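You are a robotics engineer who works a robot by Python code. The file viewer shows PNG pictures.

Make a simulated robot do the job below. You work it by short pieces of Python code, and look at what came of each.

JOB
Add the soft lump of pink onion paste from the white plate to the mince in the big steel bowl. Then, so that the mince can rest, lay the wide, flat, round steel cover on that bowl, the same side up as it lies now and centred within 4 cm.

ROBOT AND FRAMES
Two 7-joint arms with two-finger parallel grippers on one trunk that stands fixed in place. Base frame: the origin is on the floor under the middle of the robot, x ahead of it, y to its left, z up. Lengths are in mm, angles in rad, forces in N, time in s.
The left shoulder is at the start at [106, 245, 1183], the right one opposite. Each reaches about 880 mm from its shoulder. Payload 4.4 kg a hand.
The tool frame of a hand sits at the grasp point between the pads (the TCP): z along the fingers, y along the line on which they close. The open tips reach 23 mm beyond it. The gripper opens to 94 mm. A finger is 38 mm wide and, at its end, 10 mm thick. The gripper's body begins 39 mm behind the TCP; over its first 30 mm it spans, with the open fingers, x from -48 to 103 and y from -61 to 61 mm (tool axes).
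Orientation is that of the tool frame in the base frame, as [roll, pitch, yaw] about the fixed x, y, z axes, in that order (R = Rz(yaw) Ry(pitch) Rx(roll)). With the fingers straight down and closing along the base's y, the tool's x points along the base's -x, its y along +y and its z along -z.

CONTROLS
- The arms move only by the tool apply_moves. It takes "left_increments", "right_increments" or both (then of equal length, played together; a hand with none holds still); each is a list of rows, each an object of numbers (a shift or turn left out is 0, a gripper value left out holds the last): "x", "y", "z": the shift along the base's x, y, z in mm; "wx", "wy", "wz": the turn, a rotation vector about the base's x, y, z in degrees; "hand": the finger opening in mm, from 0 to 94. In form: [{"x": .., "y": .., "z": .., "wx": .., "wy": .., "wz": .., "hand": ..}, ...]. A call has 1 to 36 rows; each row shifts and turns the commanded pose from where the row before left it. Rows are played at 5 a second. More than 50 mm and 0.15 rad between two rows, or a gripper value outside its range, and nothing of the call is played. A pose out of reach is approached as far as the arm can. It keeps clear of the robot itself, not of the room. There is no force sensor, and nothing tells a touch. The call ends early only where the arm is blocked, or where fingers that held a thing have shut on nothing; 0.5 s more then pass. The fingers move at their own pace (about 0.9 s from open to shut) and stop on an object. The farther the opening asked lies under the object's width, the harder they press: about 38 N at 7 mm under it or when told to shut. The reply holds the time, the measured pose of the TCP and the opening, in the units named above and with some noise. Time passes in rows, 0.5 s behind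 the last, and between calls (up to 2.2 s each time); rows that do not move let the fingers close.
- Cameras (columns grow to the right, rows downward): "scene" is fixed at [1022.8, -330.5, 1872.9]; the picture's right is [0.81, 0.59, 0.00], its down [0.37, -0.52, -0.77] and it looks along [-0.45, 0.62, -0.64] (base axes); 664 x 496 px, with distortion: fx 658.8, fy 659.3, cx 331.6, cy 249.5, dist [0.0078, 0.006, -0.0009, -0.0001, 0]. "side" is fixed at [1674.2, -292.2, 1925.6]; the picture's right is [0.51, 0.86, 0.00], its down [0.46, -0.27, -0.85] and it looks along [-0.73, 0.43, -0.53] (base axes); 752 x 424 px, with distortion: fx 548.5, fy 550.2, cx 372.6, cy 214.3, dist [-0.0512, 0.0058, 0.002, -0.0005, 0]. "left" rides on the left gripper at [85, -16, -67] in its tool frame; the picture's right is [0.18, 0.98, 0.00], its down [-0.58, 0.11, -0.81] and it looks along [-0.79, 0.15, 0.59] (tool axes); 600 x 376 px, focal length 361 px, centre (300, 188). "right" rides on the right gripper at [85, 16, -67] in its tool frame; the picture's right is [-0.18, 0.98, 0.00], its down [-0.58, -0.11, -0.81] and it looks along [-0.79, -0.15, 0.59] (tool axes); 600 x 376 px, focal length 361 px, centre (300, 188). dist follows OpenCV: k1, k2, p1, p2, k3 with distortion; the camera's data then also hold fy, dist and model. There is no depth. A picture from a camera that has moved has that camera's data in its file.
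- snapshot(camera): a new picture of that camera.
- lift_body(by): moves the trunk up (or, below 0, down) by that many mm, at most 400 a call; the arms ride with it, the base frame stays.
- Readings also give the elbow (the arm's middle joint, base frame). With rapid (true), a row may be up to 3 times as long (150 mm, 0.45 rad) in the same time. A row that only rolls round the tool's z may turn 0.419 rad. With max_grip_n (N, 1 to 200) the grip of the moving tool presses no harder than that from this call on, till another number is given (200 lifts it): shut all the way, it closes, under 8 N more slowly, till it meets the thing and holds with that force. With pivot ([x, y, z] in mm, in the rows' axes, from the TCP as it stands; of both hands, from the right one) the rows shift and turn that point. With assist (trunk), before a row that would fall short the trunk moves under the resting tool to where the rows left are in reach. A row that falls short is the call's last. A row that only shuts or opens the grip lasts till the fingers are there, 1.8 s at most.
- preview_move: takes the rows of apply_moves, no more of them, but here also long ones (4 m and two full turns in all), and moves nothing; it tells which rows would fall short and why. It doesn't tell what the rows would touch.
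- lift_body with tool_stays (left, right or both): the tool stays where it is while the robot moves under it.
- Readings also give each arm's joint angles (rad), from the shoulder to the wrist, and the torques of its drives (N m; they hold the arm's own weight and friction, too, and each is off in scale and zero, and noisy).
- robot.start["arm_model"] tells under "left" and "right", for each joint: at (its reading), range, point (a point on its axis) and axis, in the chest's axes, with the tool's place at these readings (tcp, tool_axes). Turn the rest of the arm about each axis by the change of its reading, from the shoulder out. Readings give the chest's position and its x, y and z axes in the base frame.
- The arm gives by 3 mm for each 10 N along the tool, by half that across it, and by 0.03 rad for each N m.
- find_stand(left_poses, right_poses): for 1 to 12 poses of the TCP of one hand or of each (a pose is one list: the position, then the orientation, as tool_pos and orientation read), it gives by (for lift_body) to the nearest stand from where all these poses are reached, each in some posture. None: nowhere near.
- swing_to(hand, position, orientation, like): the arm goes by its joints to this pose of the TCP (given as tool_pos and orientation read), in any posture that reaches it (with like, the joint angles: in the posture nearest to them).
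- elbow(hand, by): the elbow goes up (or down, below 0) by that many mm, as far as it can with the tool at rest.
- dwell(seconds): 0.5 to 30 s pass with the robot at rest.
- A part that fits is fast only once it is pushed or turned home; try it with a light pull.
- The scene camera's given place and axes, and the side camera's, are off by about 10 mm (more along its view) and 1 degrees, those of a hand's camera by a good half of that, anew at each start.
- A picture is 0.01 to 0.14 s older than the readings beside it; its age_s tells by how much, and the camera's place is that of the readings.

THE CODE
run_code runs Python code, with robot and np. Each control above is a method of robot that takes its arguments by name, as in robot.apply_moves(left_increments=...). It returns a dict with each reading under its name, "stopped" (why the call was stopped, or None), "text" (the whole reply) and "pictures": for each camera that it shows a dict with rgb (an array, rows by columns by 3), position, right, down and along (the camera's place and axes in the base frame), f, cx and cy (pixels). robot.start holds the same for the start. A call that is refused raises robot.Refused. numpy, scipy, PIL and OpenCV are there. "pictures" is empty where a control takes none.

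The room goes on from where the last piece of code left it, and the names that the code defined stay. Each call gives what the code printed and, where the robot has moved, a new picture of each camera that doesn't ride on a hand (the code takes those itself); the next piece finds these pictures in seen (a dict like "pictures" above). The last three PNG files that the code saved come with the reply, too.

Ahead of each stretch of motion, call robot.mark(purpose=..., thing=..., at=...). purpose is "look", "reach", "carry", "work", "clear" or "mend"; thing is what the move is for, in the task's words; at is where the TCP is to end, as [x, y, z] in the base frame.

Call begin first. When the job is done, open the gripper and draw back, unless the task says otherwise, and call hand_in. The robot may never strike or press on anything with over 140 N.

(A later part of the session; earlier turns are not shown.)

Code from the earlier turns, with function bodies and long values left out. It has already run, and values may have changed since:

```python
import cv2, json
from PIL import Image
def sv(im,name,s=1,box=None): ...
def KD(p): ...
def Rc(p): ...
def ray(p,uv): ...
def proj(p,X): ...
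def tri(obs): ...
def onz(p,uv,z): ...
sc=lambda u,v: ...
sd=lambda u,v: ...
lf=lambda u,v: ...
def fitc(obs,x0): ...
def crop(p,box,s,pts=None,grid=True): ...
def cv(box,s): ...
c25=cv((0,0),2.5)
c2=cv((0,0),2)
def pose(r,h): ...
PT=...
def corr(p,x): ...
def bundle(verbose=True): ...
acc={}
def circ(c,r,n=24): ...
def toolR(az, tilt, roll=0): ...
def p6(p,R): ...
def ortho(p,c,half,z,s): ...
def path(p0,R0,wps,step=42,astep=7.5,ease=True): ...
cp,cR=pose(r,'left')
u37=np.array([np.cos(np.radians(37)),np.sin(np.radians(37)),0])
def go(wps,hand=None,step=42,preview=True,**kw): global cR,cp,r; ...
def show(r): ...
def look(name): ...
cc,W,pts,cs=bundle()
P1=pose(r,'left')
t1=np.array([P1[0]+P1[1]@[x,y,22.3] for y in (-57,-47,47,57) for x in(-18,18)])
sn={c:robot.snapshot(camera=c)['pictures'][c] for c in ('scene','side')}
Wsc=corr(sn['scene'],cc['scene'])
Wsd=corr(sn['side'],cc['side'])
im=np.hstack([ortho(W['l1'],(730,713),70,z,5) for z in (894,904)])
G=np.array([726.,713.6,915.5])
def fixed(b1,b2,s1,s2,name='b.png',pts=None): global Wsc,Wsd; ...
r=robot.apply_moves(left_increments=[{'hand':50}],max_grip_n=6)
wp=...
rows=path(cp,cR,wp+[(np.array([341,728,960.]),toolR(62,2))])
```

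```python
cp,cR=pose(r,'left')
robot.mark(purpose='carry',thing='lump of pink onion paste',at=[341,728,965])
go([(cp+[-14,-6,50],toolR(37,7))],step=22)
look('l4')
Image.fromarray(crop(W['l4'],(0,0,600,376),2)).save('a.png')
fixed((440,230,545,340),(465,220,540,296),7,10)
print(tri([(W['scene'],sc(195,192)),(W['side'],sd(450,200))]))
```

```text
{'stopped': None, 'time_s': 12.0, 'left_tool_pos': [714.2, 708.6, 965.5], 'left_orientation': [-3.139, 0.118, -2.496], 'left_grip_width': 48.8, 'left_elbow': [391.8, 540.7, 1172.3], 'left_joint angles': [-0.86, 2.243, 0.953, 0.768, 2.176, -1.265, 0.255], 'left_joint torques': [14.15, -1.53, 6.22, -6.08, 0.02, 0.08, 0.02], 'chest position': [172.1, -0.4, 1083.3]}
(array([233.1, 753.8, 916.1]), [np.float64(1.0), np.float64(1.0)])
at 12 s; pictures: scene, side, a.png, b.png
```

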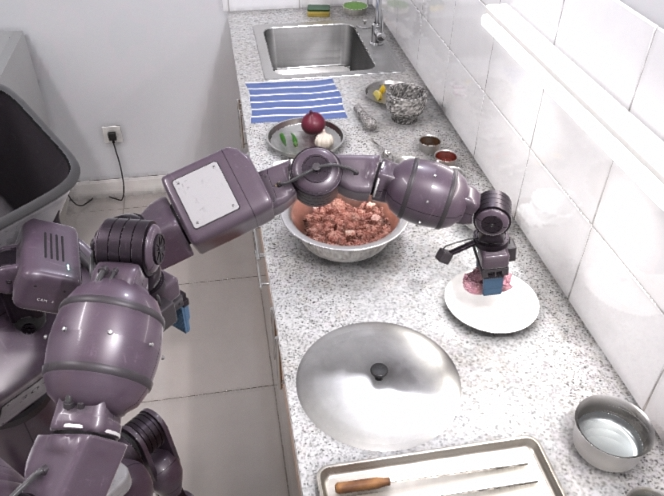

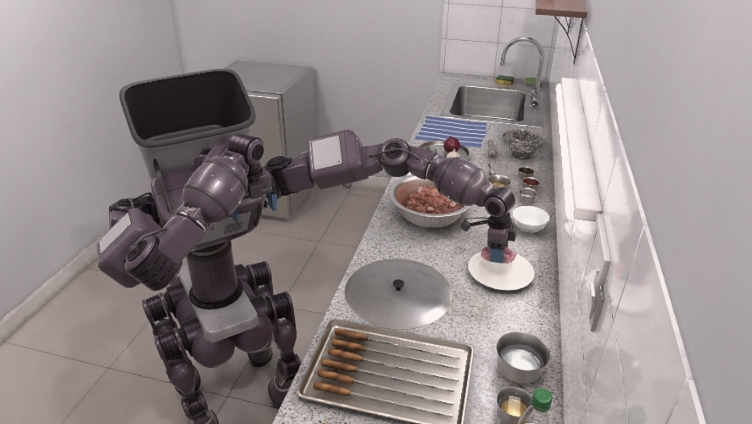

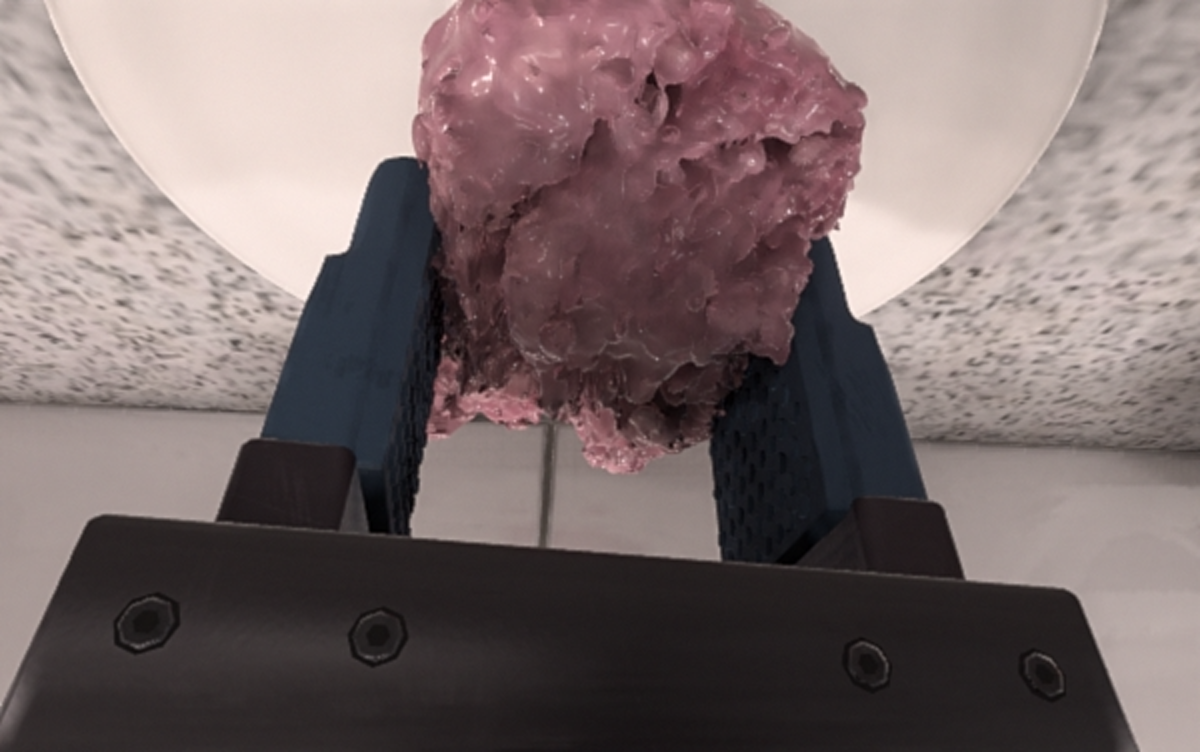

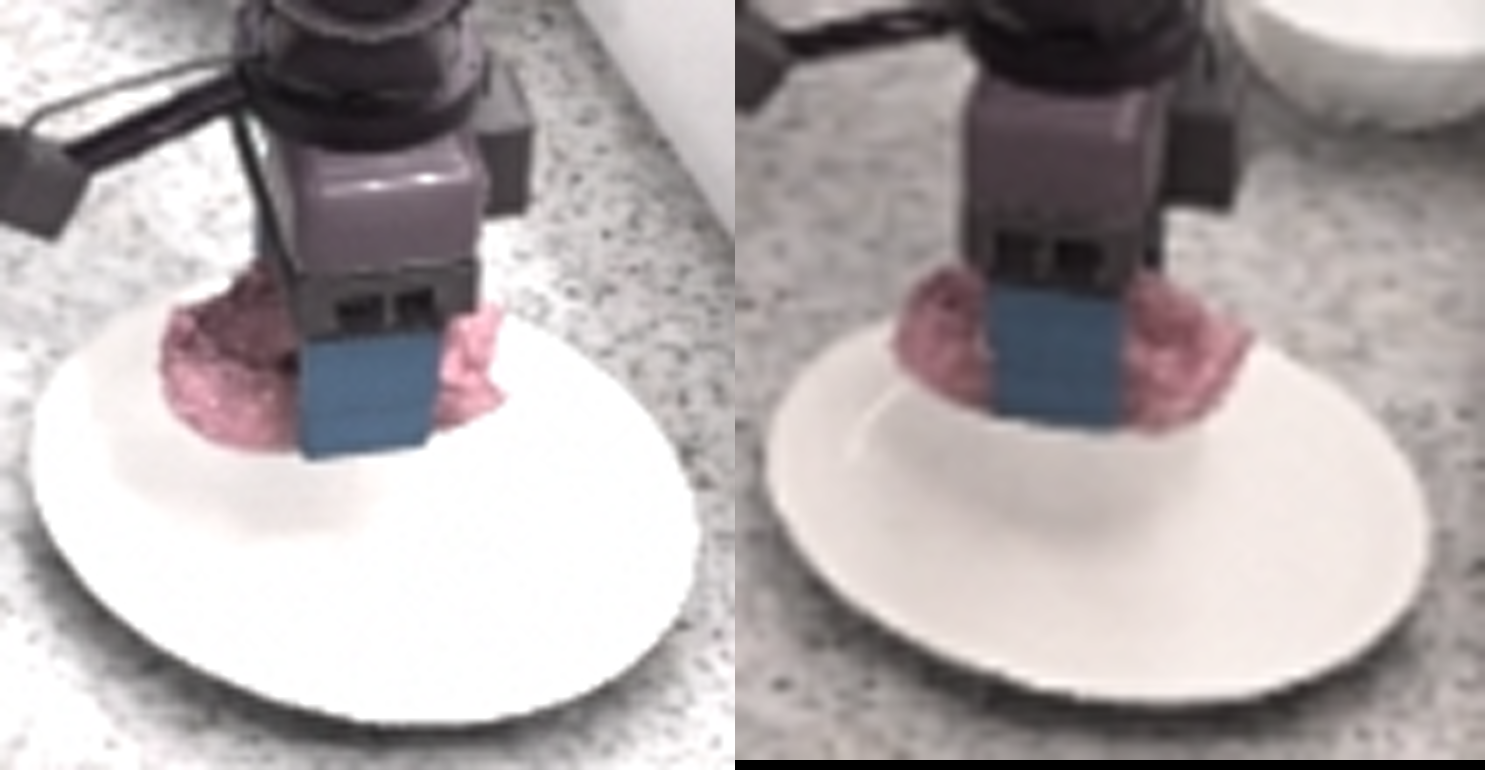

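```python
s=look('l5');print(s['text'])
Image.fromarray(np.hstack([W['l4']['rgb'],W['l5']['rgb']])).save('a.png')
W['scene']['rgb']=acc['scene'];W['side']['rgb']=acc['side']
from scipy.ndimage import gaussian_filter as gf
zs=np.arange(880,965,2.);sco=[]
for z in zs:
    A,Bm=[ortho(W[c],(341,728),130,z,1).astype(float).mean(2) for c in ('scene','side')]
    A=gf(A,1.5)-gf(A,7);Bm=gf(Bm,.8)-gf(Bm,7)
    sco.append(gf(A*Bm,10)/np.sqrt(gf(A*A,10)*gf(Bm*Bm,10)+1e-6))
sco=np.array(sco);H=zs[sco.argmax(0)];Q=sco.max(0)
print('x   ',np.arange(30,240,20)+341-130)
for i in range(30,240,20): print(728+130-i,' '.join('%3d'%H[i,j] if Q[i,j]>.55 else '  .' for j in range(30,240,20)))
Image.fromarray(np.hstack([ortho(W[c],(341,728),150,922,1.7) for c in ('scene','side','l0')])).save('b.png')
```

```text
taken
x    [241 261 281 301 321 341 361 381 401 421 441]
828   . 914 916 956 962 926 928 918 956 958 956
808   . 920 924 928 912 914 920 922 912 958 956
788 922 922 924 912 914 914 918 924 928   . 958
768 920 920 912 912 914 914 914 916 920   .   .
748 916 918 912 914 914 914 914 916   .   . 892
728 916 916 910 914 916 916 918 916   .   .   .
708 914 916 914 914 916 920 922 924   .   . 884
688 912 912 916 916 916 918 922 922   . 882 884
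668 954   . 912 916 916 918 922   . 882 884 880
648 956   . 890 916 918 922 880 880 884 886 880
628 956 958 960 904 884 880 886 892 890 880 960
at 12 s; pictures: a.png, b.png
```

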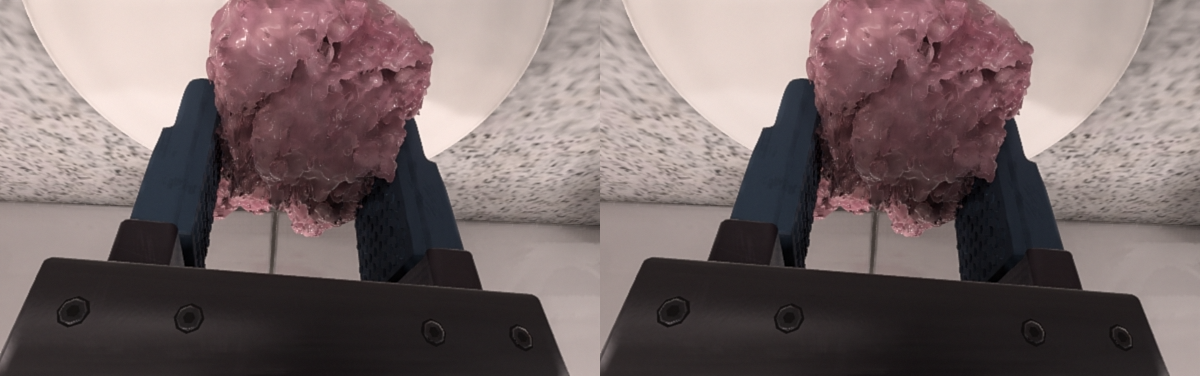

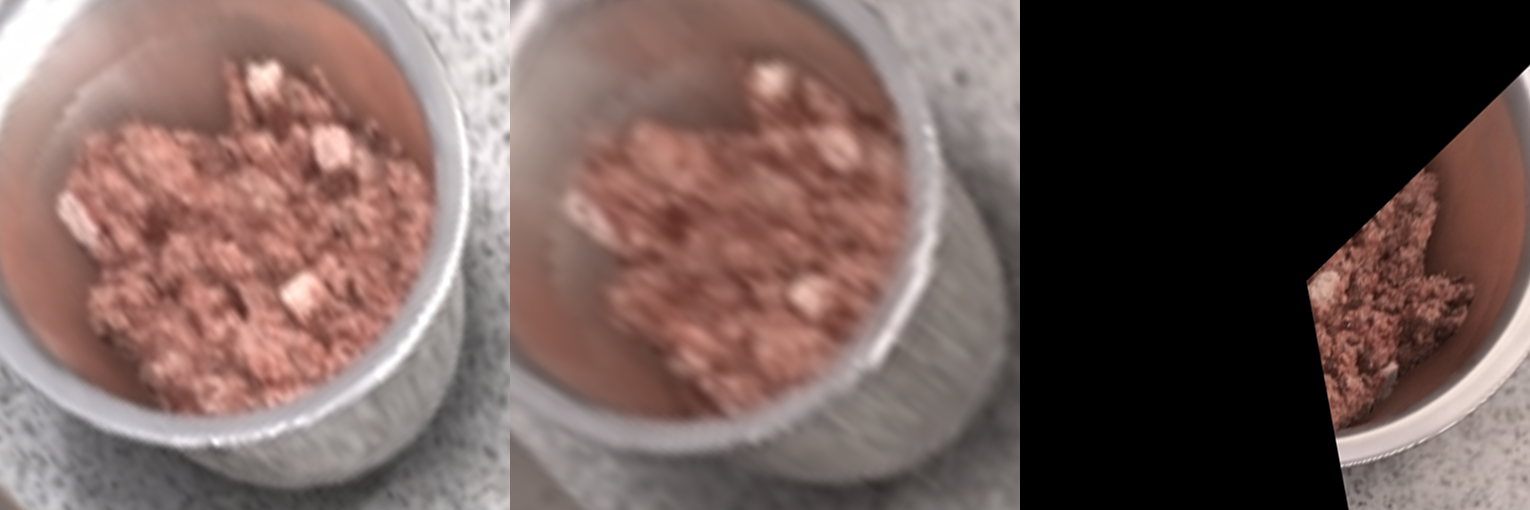

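```python
robot.mark(purpose='carry',thing='lump of pink onion paste',at=[335,735,952])
go([(np.array([590,716,1028.]),toolR(44,4)),(np.array([410,729,1030.]),toolR(55,2)),(np.array([340,735,992.]),toolR(60,2)),(np.array([335,735,952.]),toolR(60,2))],step=32)
look('l6')
Image.fromarray(crop(W['l6'],(0,0,600,376),2,circ(cs['bowl'],cs['bowl'][3],72)[0:24])).save('a.png')
fixed((275,150,420,270),(382,140,482,232),5,7)
```

```text
{'stopped': None, 'time_s': 15.3, 'left_tool_pos': [335.1, 736.0, 950.9], 'left_orientation': [3.139, 0.039, -2.093], 'left_grip_width': 48.7, 'left_elbow': [21.7, 582.4, 1075.0], 'left_joint angles': [-0.637, 1.134, 1.255, 1.749, 1.529, -1.649, 0.702], 'left_joint torques': [-6.56, 9.7, 10.95, -0.15, -0.07, 0.05, -0.06], 'chest position': [170.5, 1.0, 1084.7]}
at 15 s; pictures: scene, side, a.png, b.png
```

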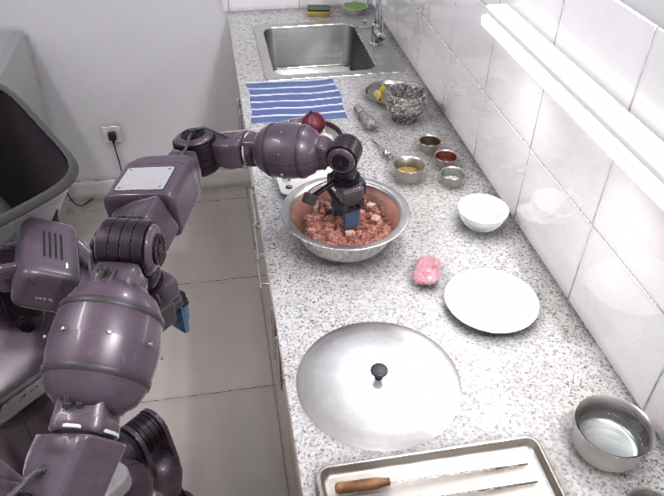

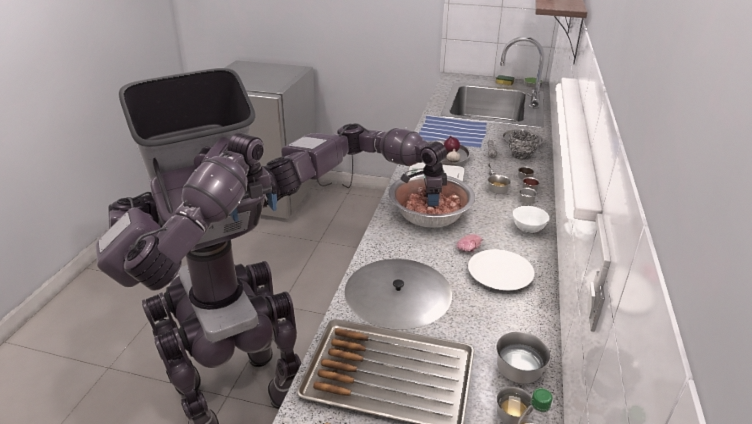

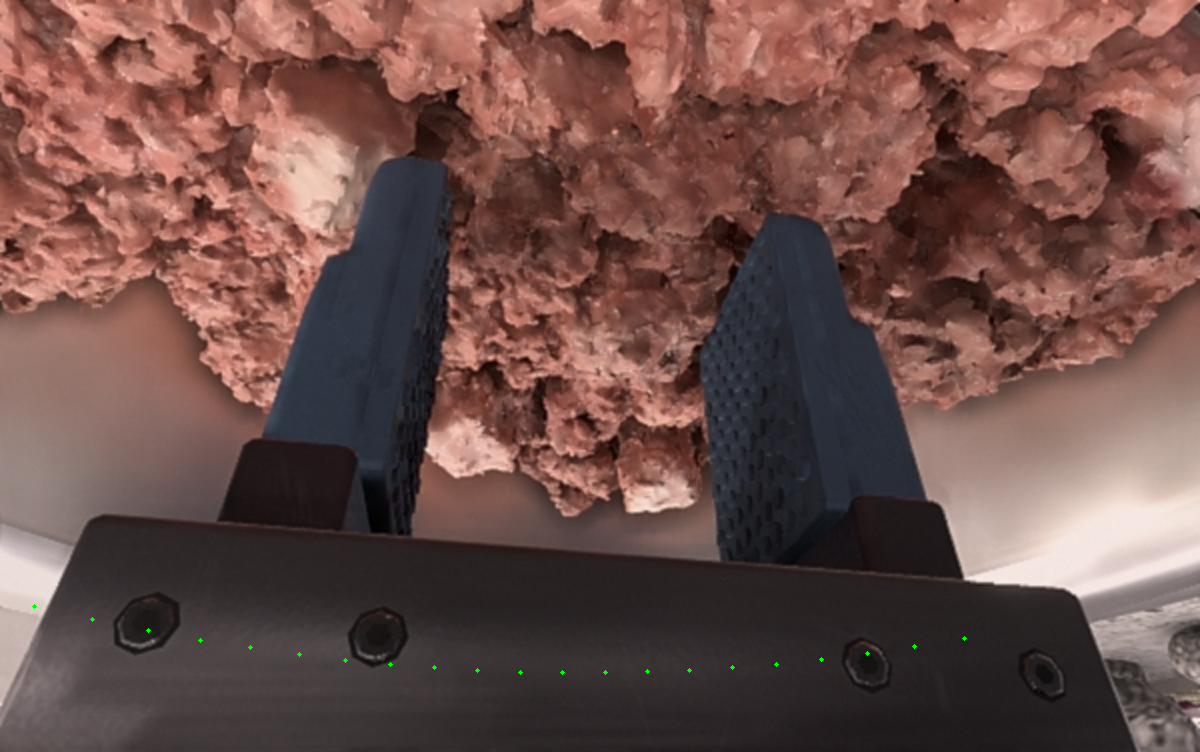

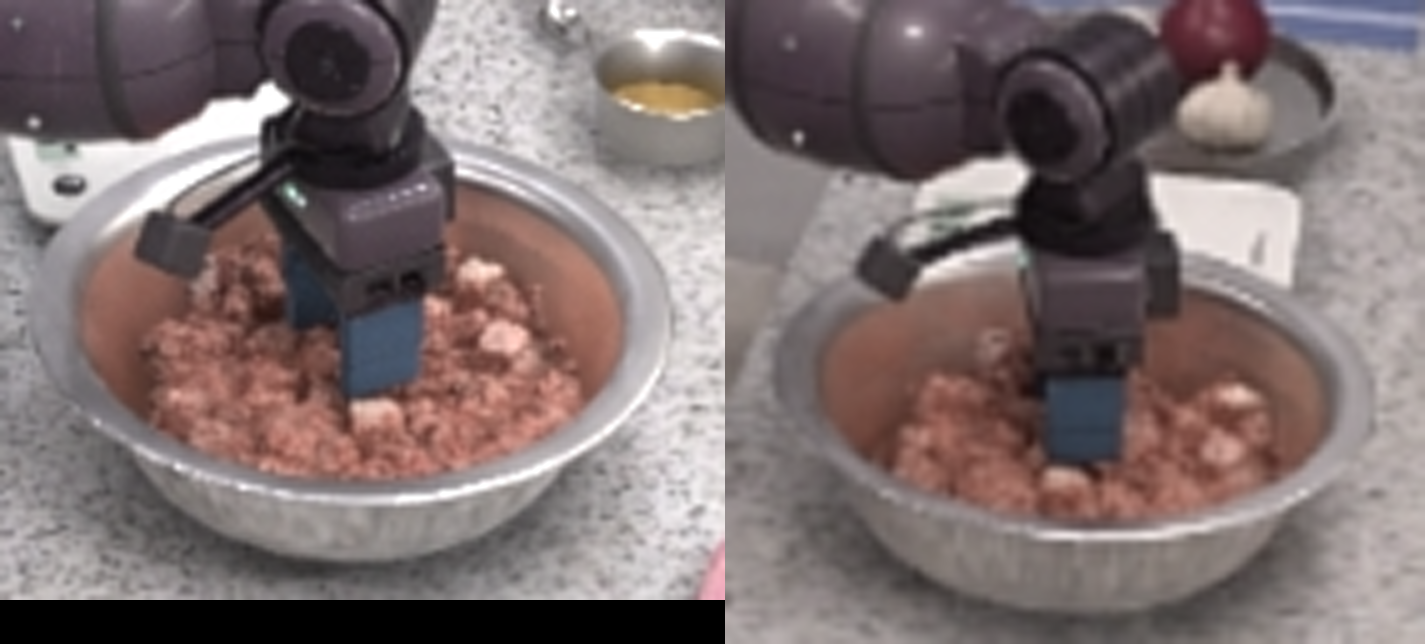

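```python
fixed((395,240,465,305),(443,222,495,266),10,14)
for c,Wc in (('scene',Wsc),('side',Wsd)):
    Wc['rgb']=np.mean([robot.snapshot(camera=c)['pictures'][c]['rgb'].astype(float) for i in range(4)],0).astype(np.uint8)
def pink(p,box):
    im=p['rgb'].astype(float);m=((im[...,0]-im[...,1])>28)&((im[...,2]-im[...,1])>0);mm=np.zeros_like(m);mm[box[1]:box[3],box[0]:box[2]]=m[box[1]:box[3],box[0]:box[2]];return mm
m1=pink(Wsc,(395,240,465,305));m2=pink(Wsd,(443,222,495,266))
cen=lambda m:tuple(np.argwhere(m).mean(0)[::-1])
X,_=tri([(Wsc,cen(m1)),(Wsd,cen(m2))]);print(X,_,onz(Wsc,cen(m1),893),onz(Wsd,cen(m2),893))
Image.fromarray(np.hstack([ortho(w,X[:2],100,X[2],3.5) for w in (Wsc,Wsd)])).save('a.png')
```

```text
[569.  721.4 893.5] [np.float64(0.3), np.float64(0.3)] [568.90681158 721.48283645 893.        ] [568.21306629 722.27657849 893.        ]
at 15 s; pictures: b.png, a.png
```

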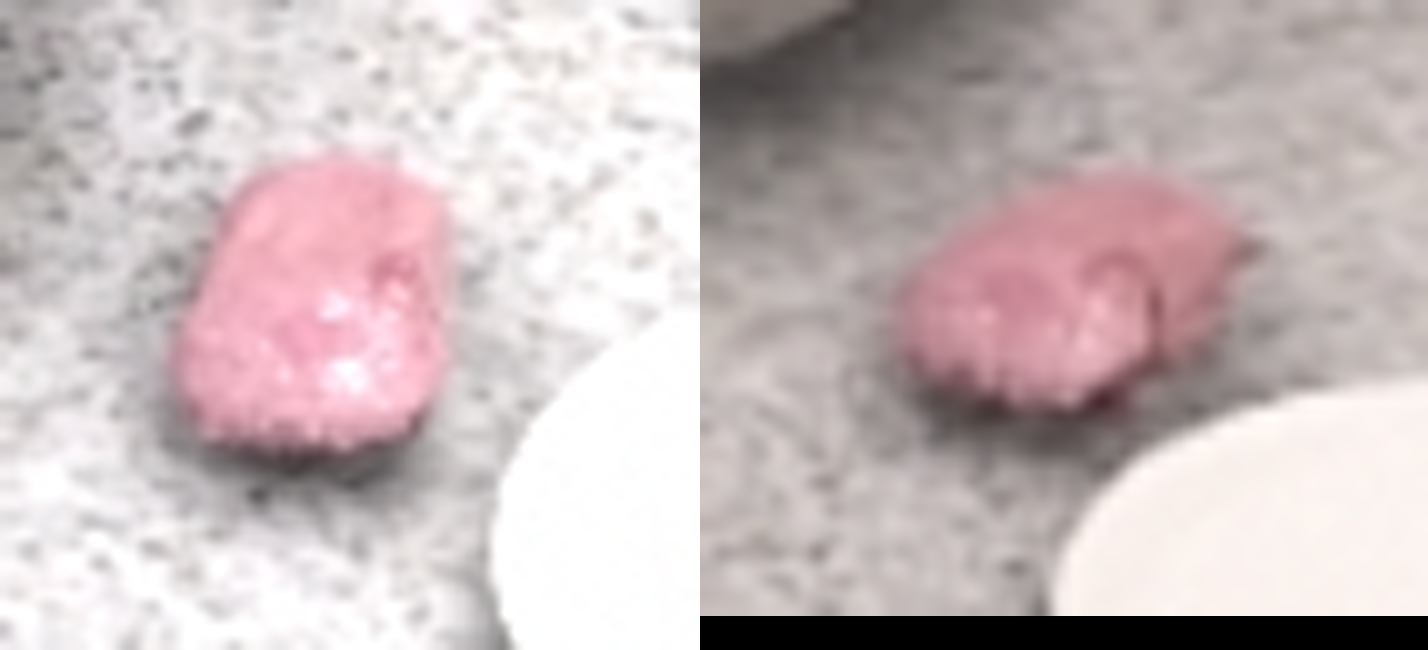

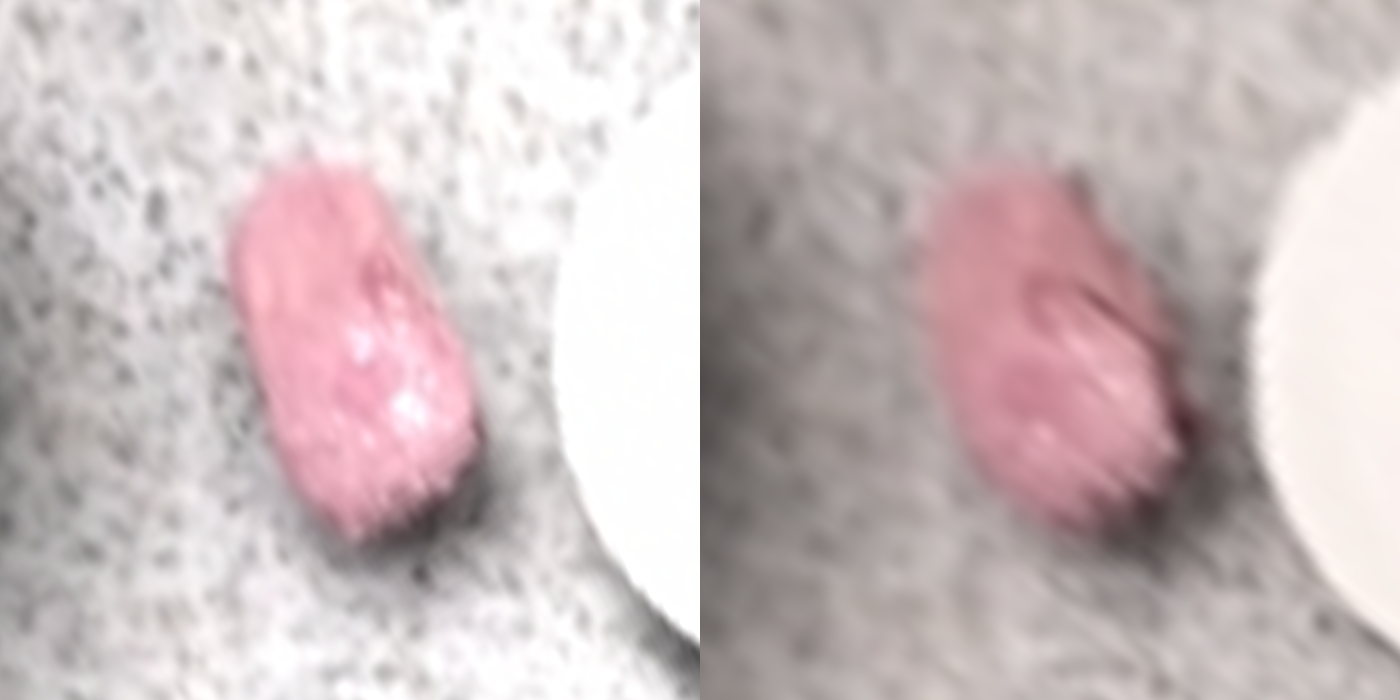

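```python
robot.mark(purpose='mend',thing='lump of pink onion paste',at=[569,721,903])
def run(rows,end,**kw):
    global cp,cR,r
    t=robot.preview_move(left_increments=rows)['text']
    if 'every row is in reach' not in t: print(t); raise RuntimeError('reach')
    r=robot.apply_moves(left_increments=rows,**kw)
    cp,cR=(np.array(end[0],float),end[1]) if r['stopped'] is None else pose(r,'left')
    show(r)
wp=[(np.array([385,730,1012.]),toolR(68,1)),(np.array([550,698,1014.]),toolR(93,0)),(np.array([574,691,958.]),toolR(98,0))]
rows=path(cp,cR,wp,38);rows[2]['hand']=80
run(rows,wp[-1])
look('l7')
Image.fromarray(crop(W['l7'],(0,0,600,376),2,np.vstack([circ(cs['bowl'],cs['bowl'][3],72)[0:14],circ(cs['plate'],cs['plate'][3],72)[18:42]]))).save('a.png')
Image.fromarray(np.hstack([ortho(W['l7'],(569,721),100,z,3.5) for z in (894,904)])).save('c.png')
fixed((370,200,480,310),(430,190,508,268),6,9)
```

```text
{'stopped': None, 'time_s': 17.7, 'left_tool_pos': [570.7, 689.7, 957.6], 'left_orientation': [3.139, -0.001, -1.431], 'left_grip_width': 80.6, 'left_elbow': [238.4, 605.1, 1158.1], 'left_joint angles': [-0.604, 1.775, 0.993, 1.381, 1.817, -1.438, 1.559], 'left_joint torques': [5.24, 7.01, 10.03, -2.1, 0.01, 0.03, -0.08], 'chest position': [170.5, 1.0, 1084.5]}
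at 18 s; pictures: scene, side, a.png, c.png, b.png
```

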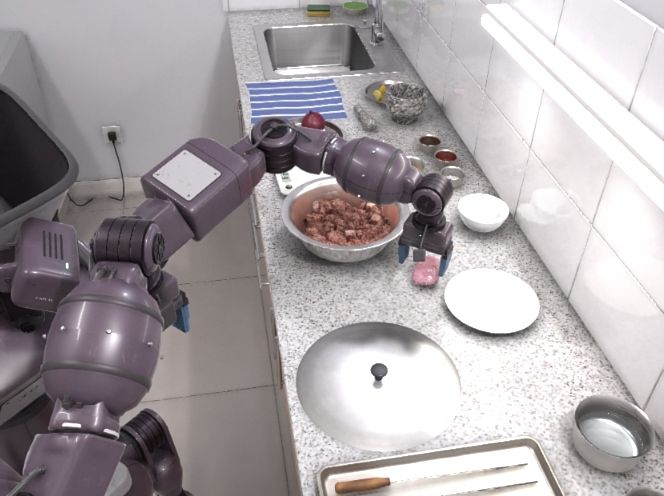

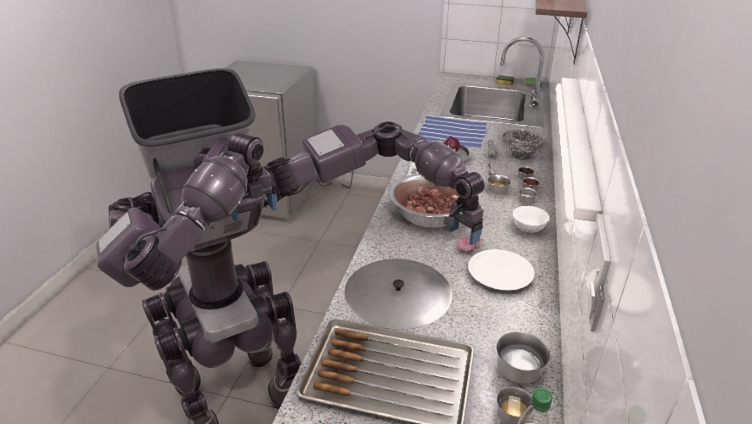

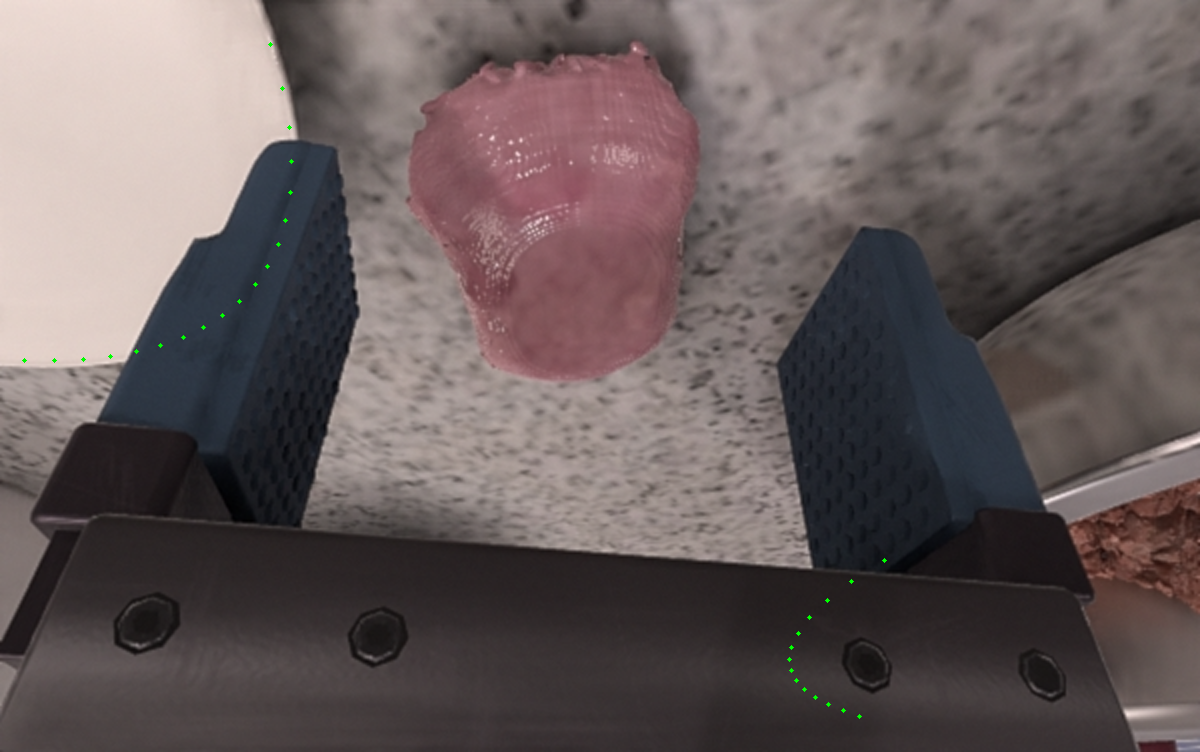

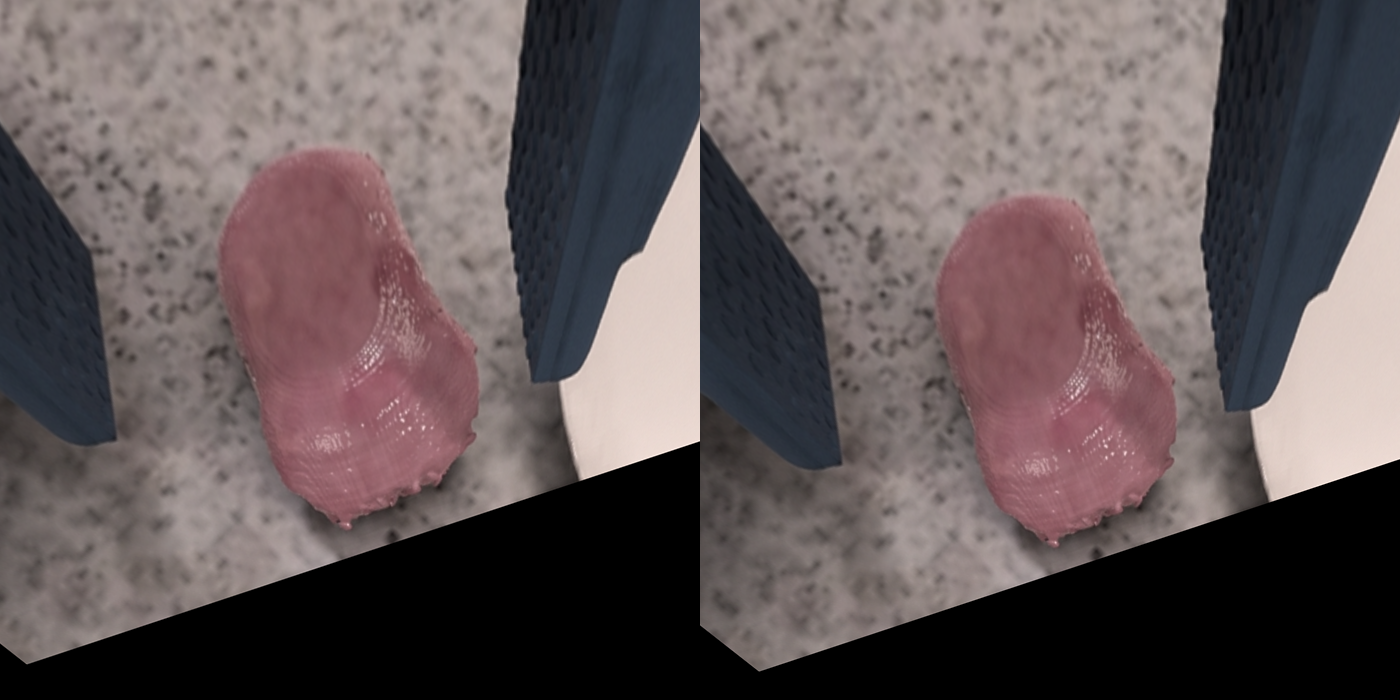

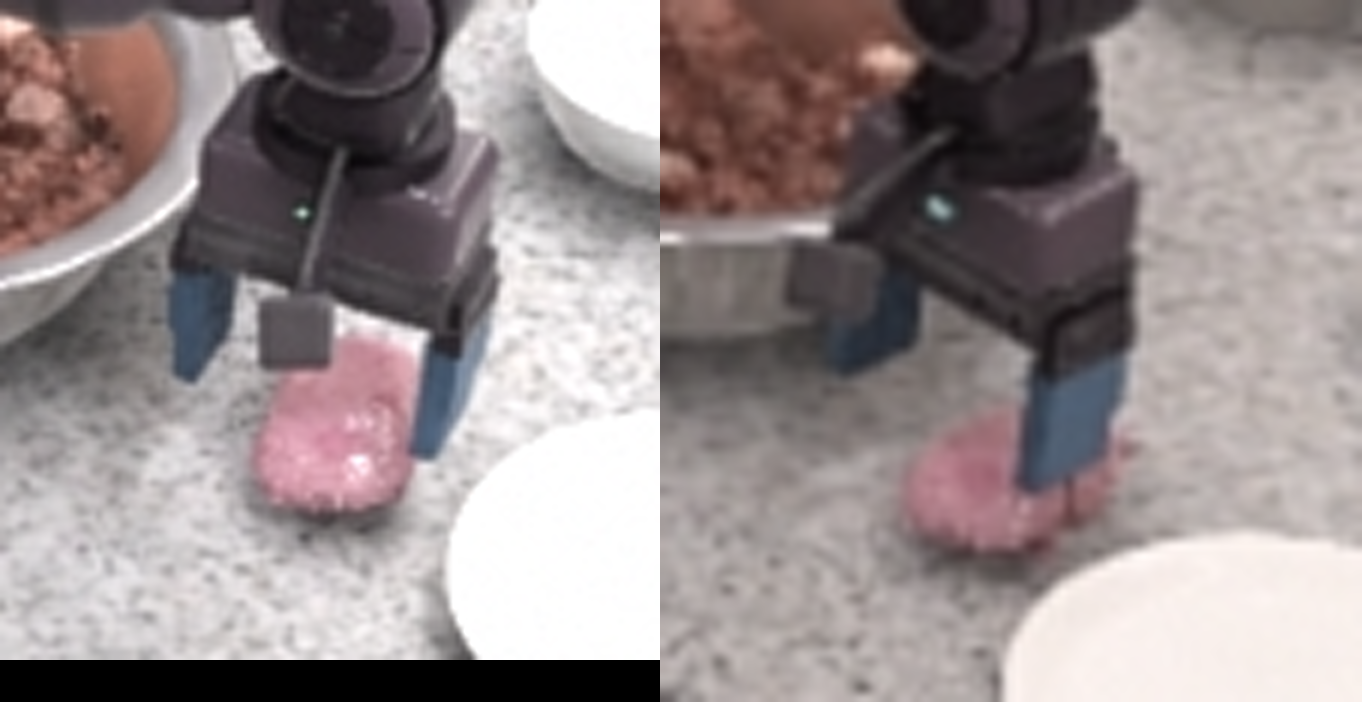

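```python
wp=[(np.array([572,716,938.]),toolR(105,0)),(np.array([571.5,719.5,903.]),toolR(106,0))]
rows=path(cp,cR,wp,22);rows[0]['hand']=71
run(rows,wp[-1])
look('l8')
Image.fromarray(crop(W['l8'],(0,0,600,376),2)).save('a.png')
fixed((370,210,480,310),(430,195,508,268),6,9)
# counter height from the two hand views
for z in range(872,885):
    o=[]
    for c in [(530,790),(560,820)]:
        A,Bm=[ortho(W[k],c,22,z,2).astype(float).mean(2) for k in ('l7','l8')]
        A=gf(A,1.5)-gf(A,10);Bm=gf(Bm,1.5)-gf(Bm,10);o.append(round(np.corrcoef(A.ravel(),Bm.ravel())[0,1],2))
    print(z,o)
Image.fromarray(np.hstack([ortho(W[k],(569,761),120,877.5,3) for k in ('l7','l8')])).save('c.png')
```

```text
{'stopped': None, 'time_s': 19.2, 'left_tool_pos': [571.2, 719.2, 903.1], 'left_orientation': [-3.138, 0.002, -1.291], 'left_grip_width': 70.3, 'left_elbow': [255.5, 603.9, 1162.3], 'left_joint angles': [-0.649, 1.841, 0.815, 1.276, 1.939, -1.251, 1.581], 'left_joint torques': [5.76, 5.86, 9.23, -3.35, -0.08, 0.04, 0.07], 'chest position': [170.6, 0.8, 1084.4]}
872 [np.float64(0.11), np.float64(0.18)]
873 [np.float64(0.13), np.float64(0.25)]
874 [np.float64(0.17), np.float64(0.31)]
875 [np.float64(0.23), np.float64(0.39)]
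876 [np.float64(0.26), np.float64(0.45)]
877 [np.float64(0.26), np.float64(0.47)]
878 [np.float64(0.24), np.float64(0.44)]
879 [np.float64(0.2), np.float64(0.32)]
880 [np.float64(0.16), np.float64(0.27)]
881 [np.float64(0.13), np.float64(0.22)]
882 [np.float64(0.11), np.float64(0.12)]
883 [np.float64(0.07), np.float64(0.02)]
884 [np.float64(-0.01), np.float64(-0.02)]
at 19 s; pictures: scene, side, a.png, b.png, c.png
```

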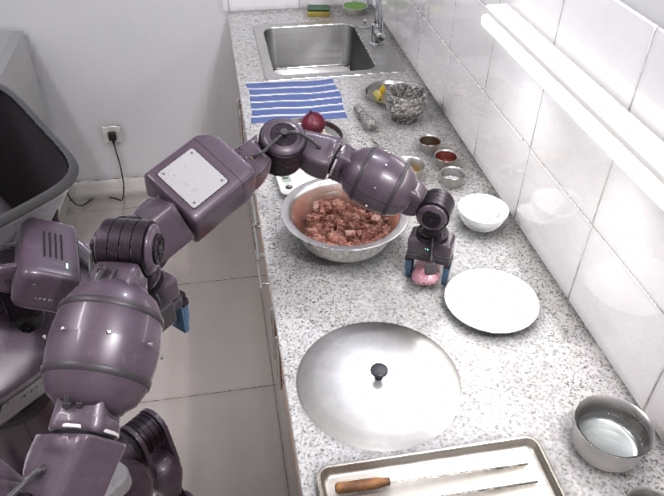

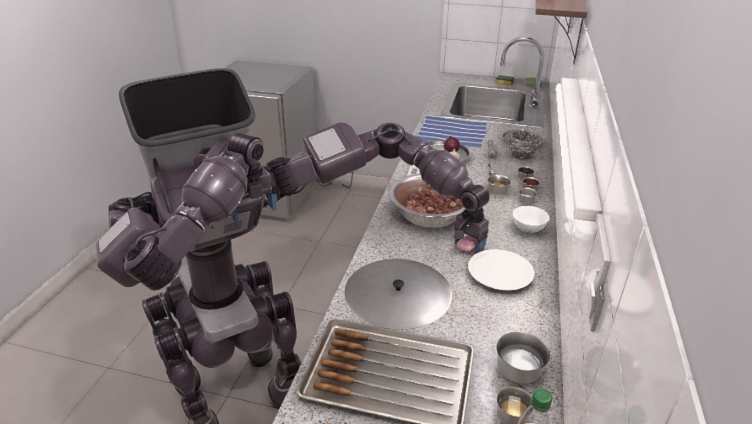

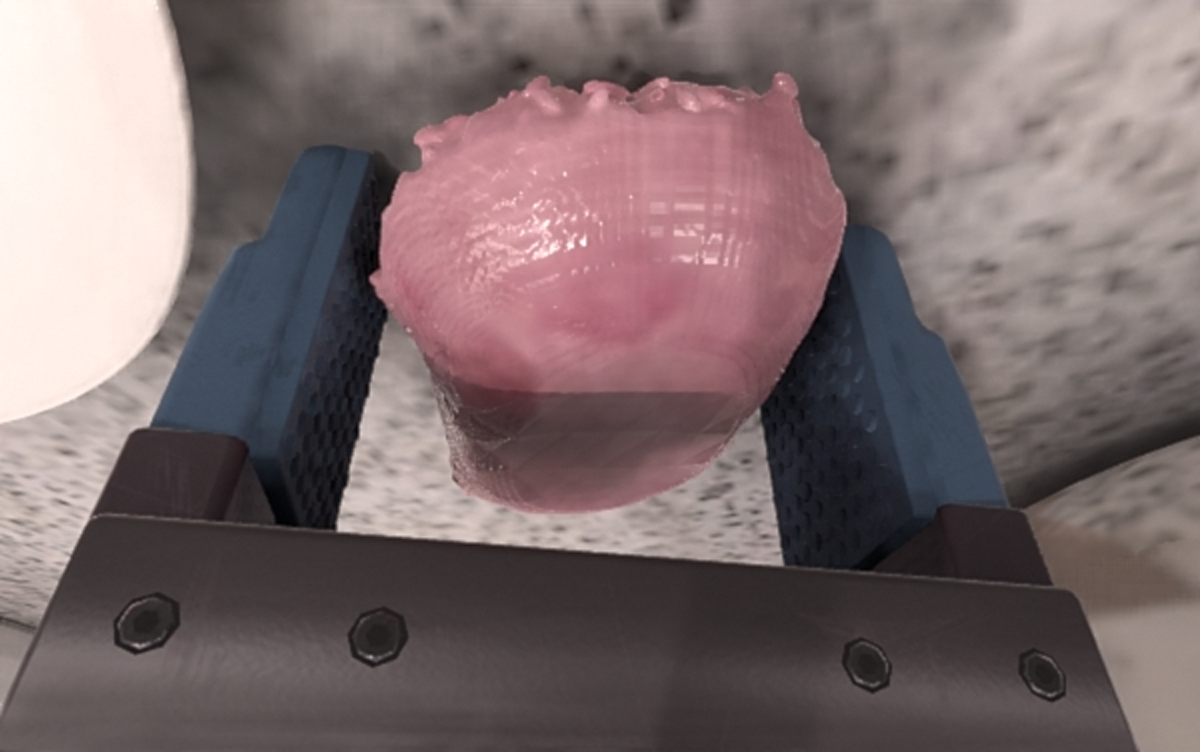

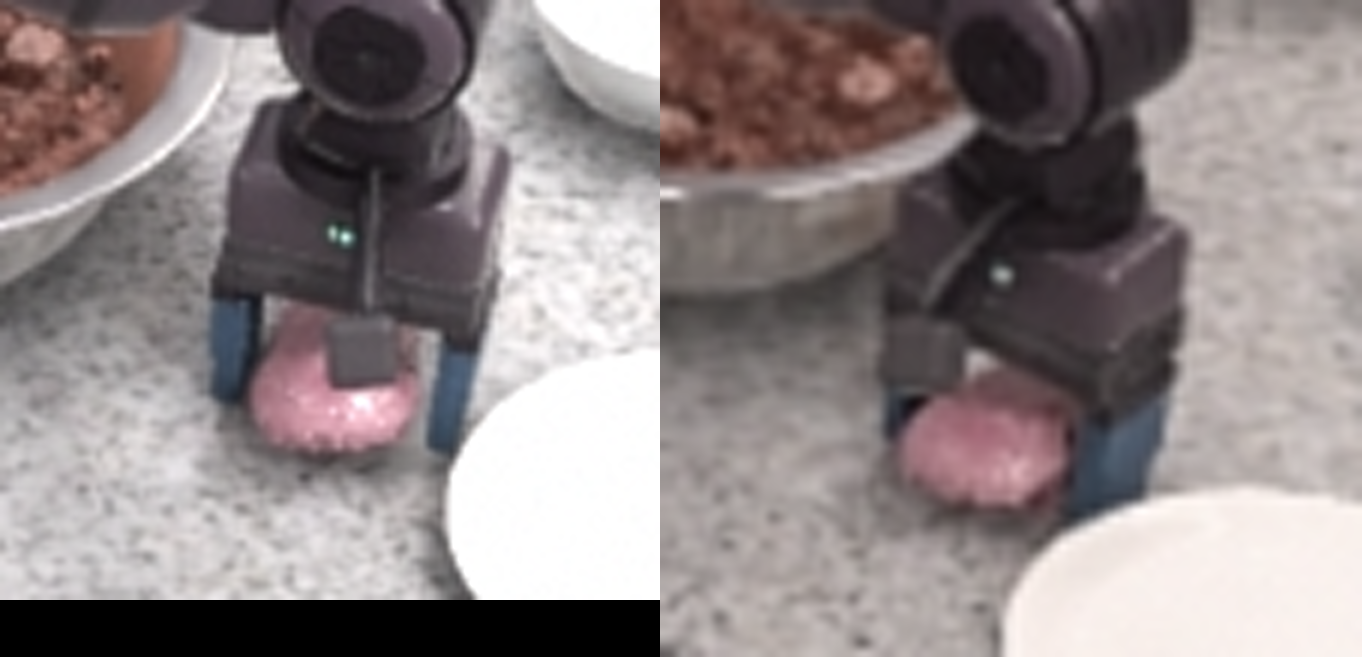

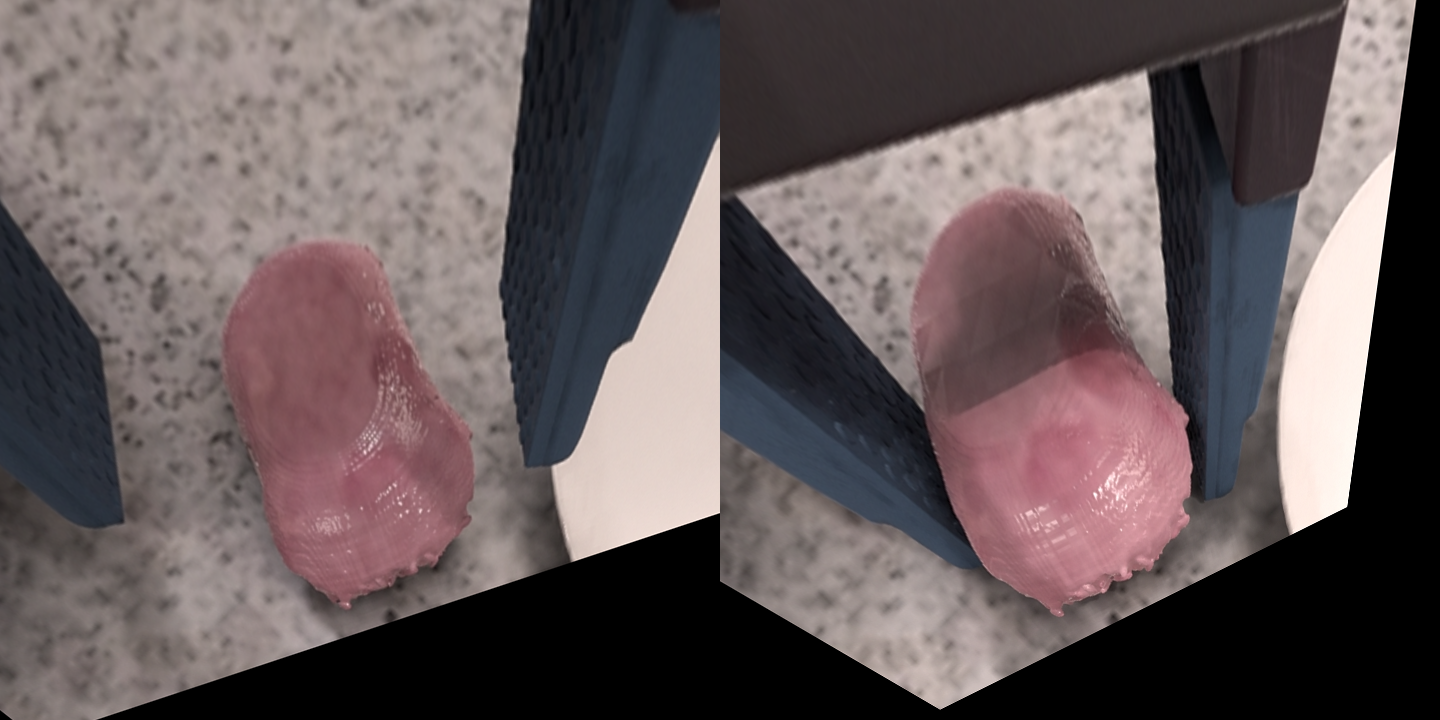

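```python
robot.mark(purpose='mend',thing='lump of pink onion paste',at=[336,735,946])
cp=cp+[0,0,-1.5]
wp=[(np.array([567,720,982.]),toolR(105,0)),(np.array([505,724,1014.]),toolR(100,0)),(np.array([405,731,1003.]),toolR(92,0)),(np.array([345,735,972.]),toolR(87,0)),(np.array([336,735,946.]),toolR(86,0))]
rows=path(cp,cR,wp,34)
t=robot.preview_move(left_increments=rows)['text'];print(len(rows),t);assert 'every row' in t
r=robot.apply_moves(left_increments=[{'z':-1.5,'hand':20},{'z':0},{'z':0},{'z':0}],max_grip_n=6);show(r)
for i in range(3):
    if r['left_grip_width']<=50: break
    r=robot.dwell(seconds=.5);print(r['time_s'],r['left_grip_width'])
if r['stopped'] is None and 24<r['left_grip_width']<=54:
    r=robot.apply_moves(left_increments=rows);show(r)
    cp,cR=wp[-1] if r['stopped'] is None else pose(r,'left')
look('l9')
Image.fromarray(crop(W['l9'],(0,0,600,376),2)).save('a.png')
fixed((275,150,420,270),(382,140,482,232),5,7)
```

```text
12 every row is in reach
{'stopped': None, 'time_s': 20.5, 'left_tool_pos': [572.1, 718.5, 903.8], 'left_orientation': [-3.142, -0.001, -1.294], 'left_grip_width': 54.5, 'left_elbow': [260.1, 603.5, 1161.8], 'left_joint angles': [-0.651, 1.845, 0.81, 1.274, 1.946, -1.251, 1.578], 'left_joint torques': [5.68, 7.27, 8.3, -3.02, 0.05, 0.16, 0.01], 'chest position': [170.5, 0.8, 1084.5]}
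21.0 48.1
{'stopped': None, 'time_s': 24.5, 'left_tool_pos': [335.3, 734.6, 946.5], 'left_orientation': [-3.141, 0.003, -1.639], 'left_grip_width': 28.4, 'left_elbow': [22.7, 585.7, 1078.9], 'left_joint angles': [-0.644, 1.145, 1.243, 1.731, 1.559, -1.658, 1.152], 'left_joint torques': [-6.8, 8.56, 10.36, -0.38, 0.07, -0.07, 0.03], 'chest position': [170.6, 0.9, 1084.5]}
at 25 s; pictures: scene, side, a.png, b.png
```

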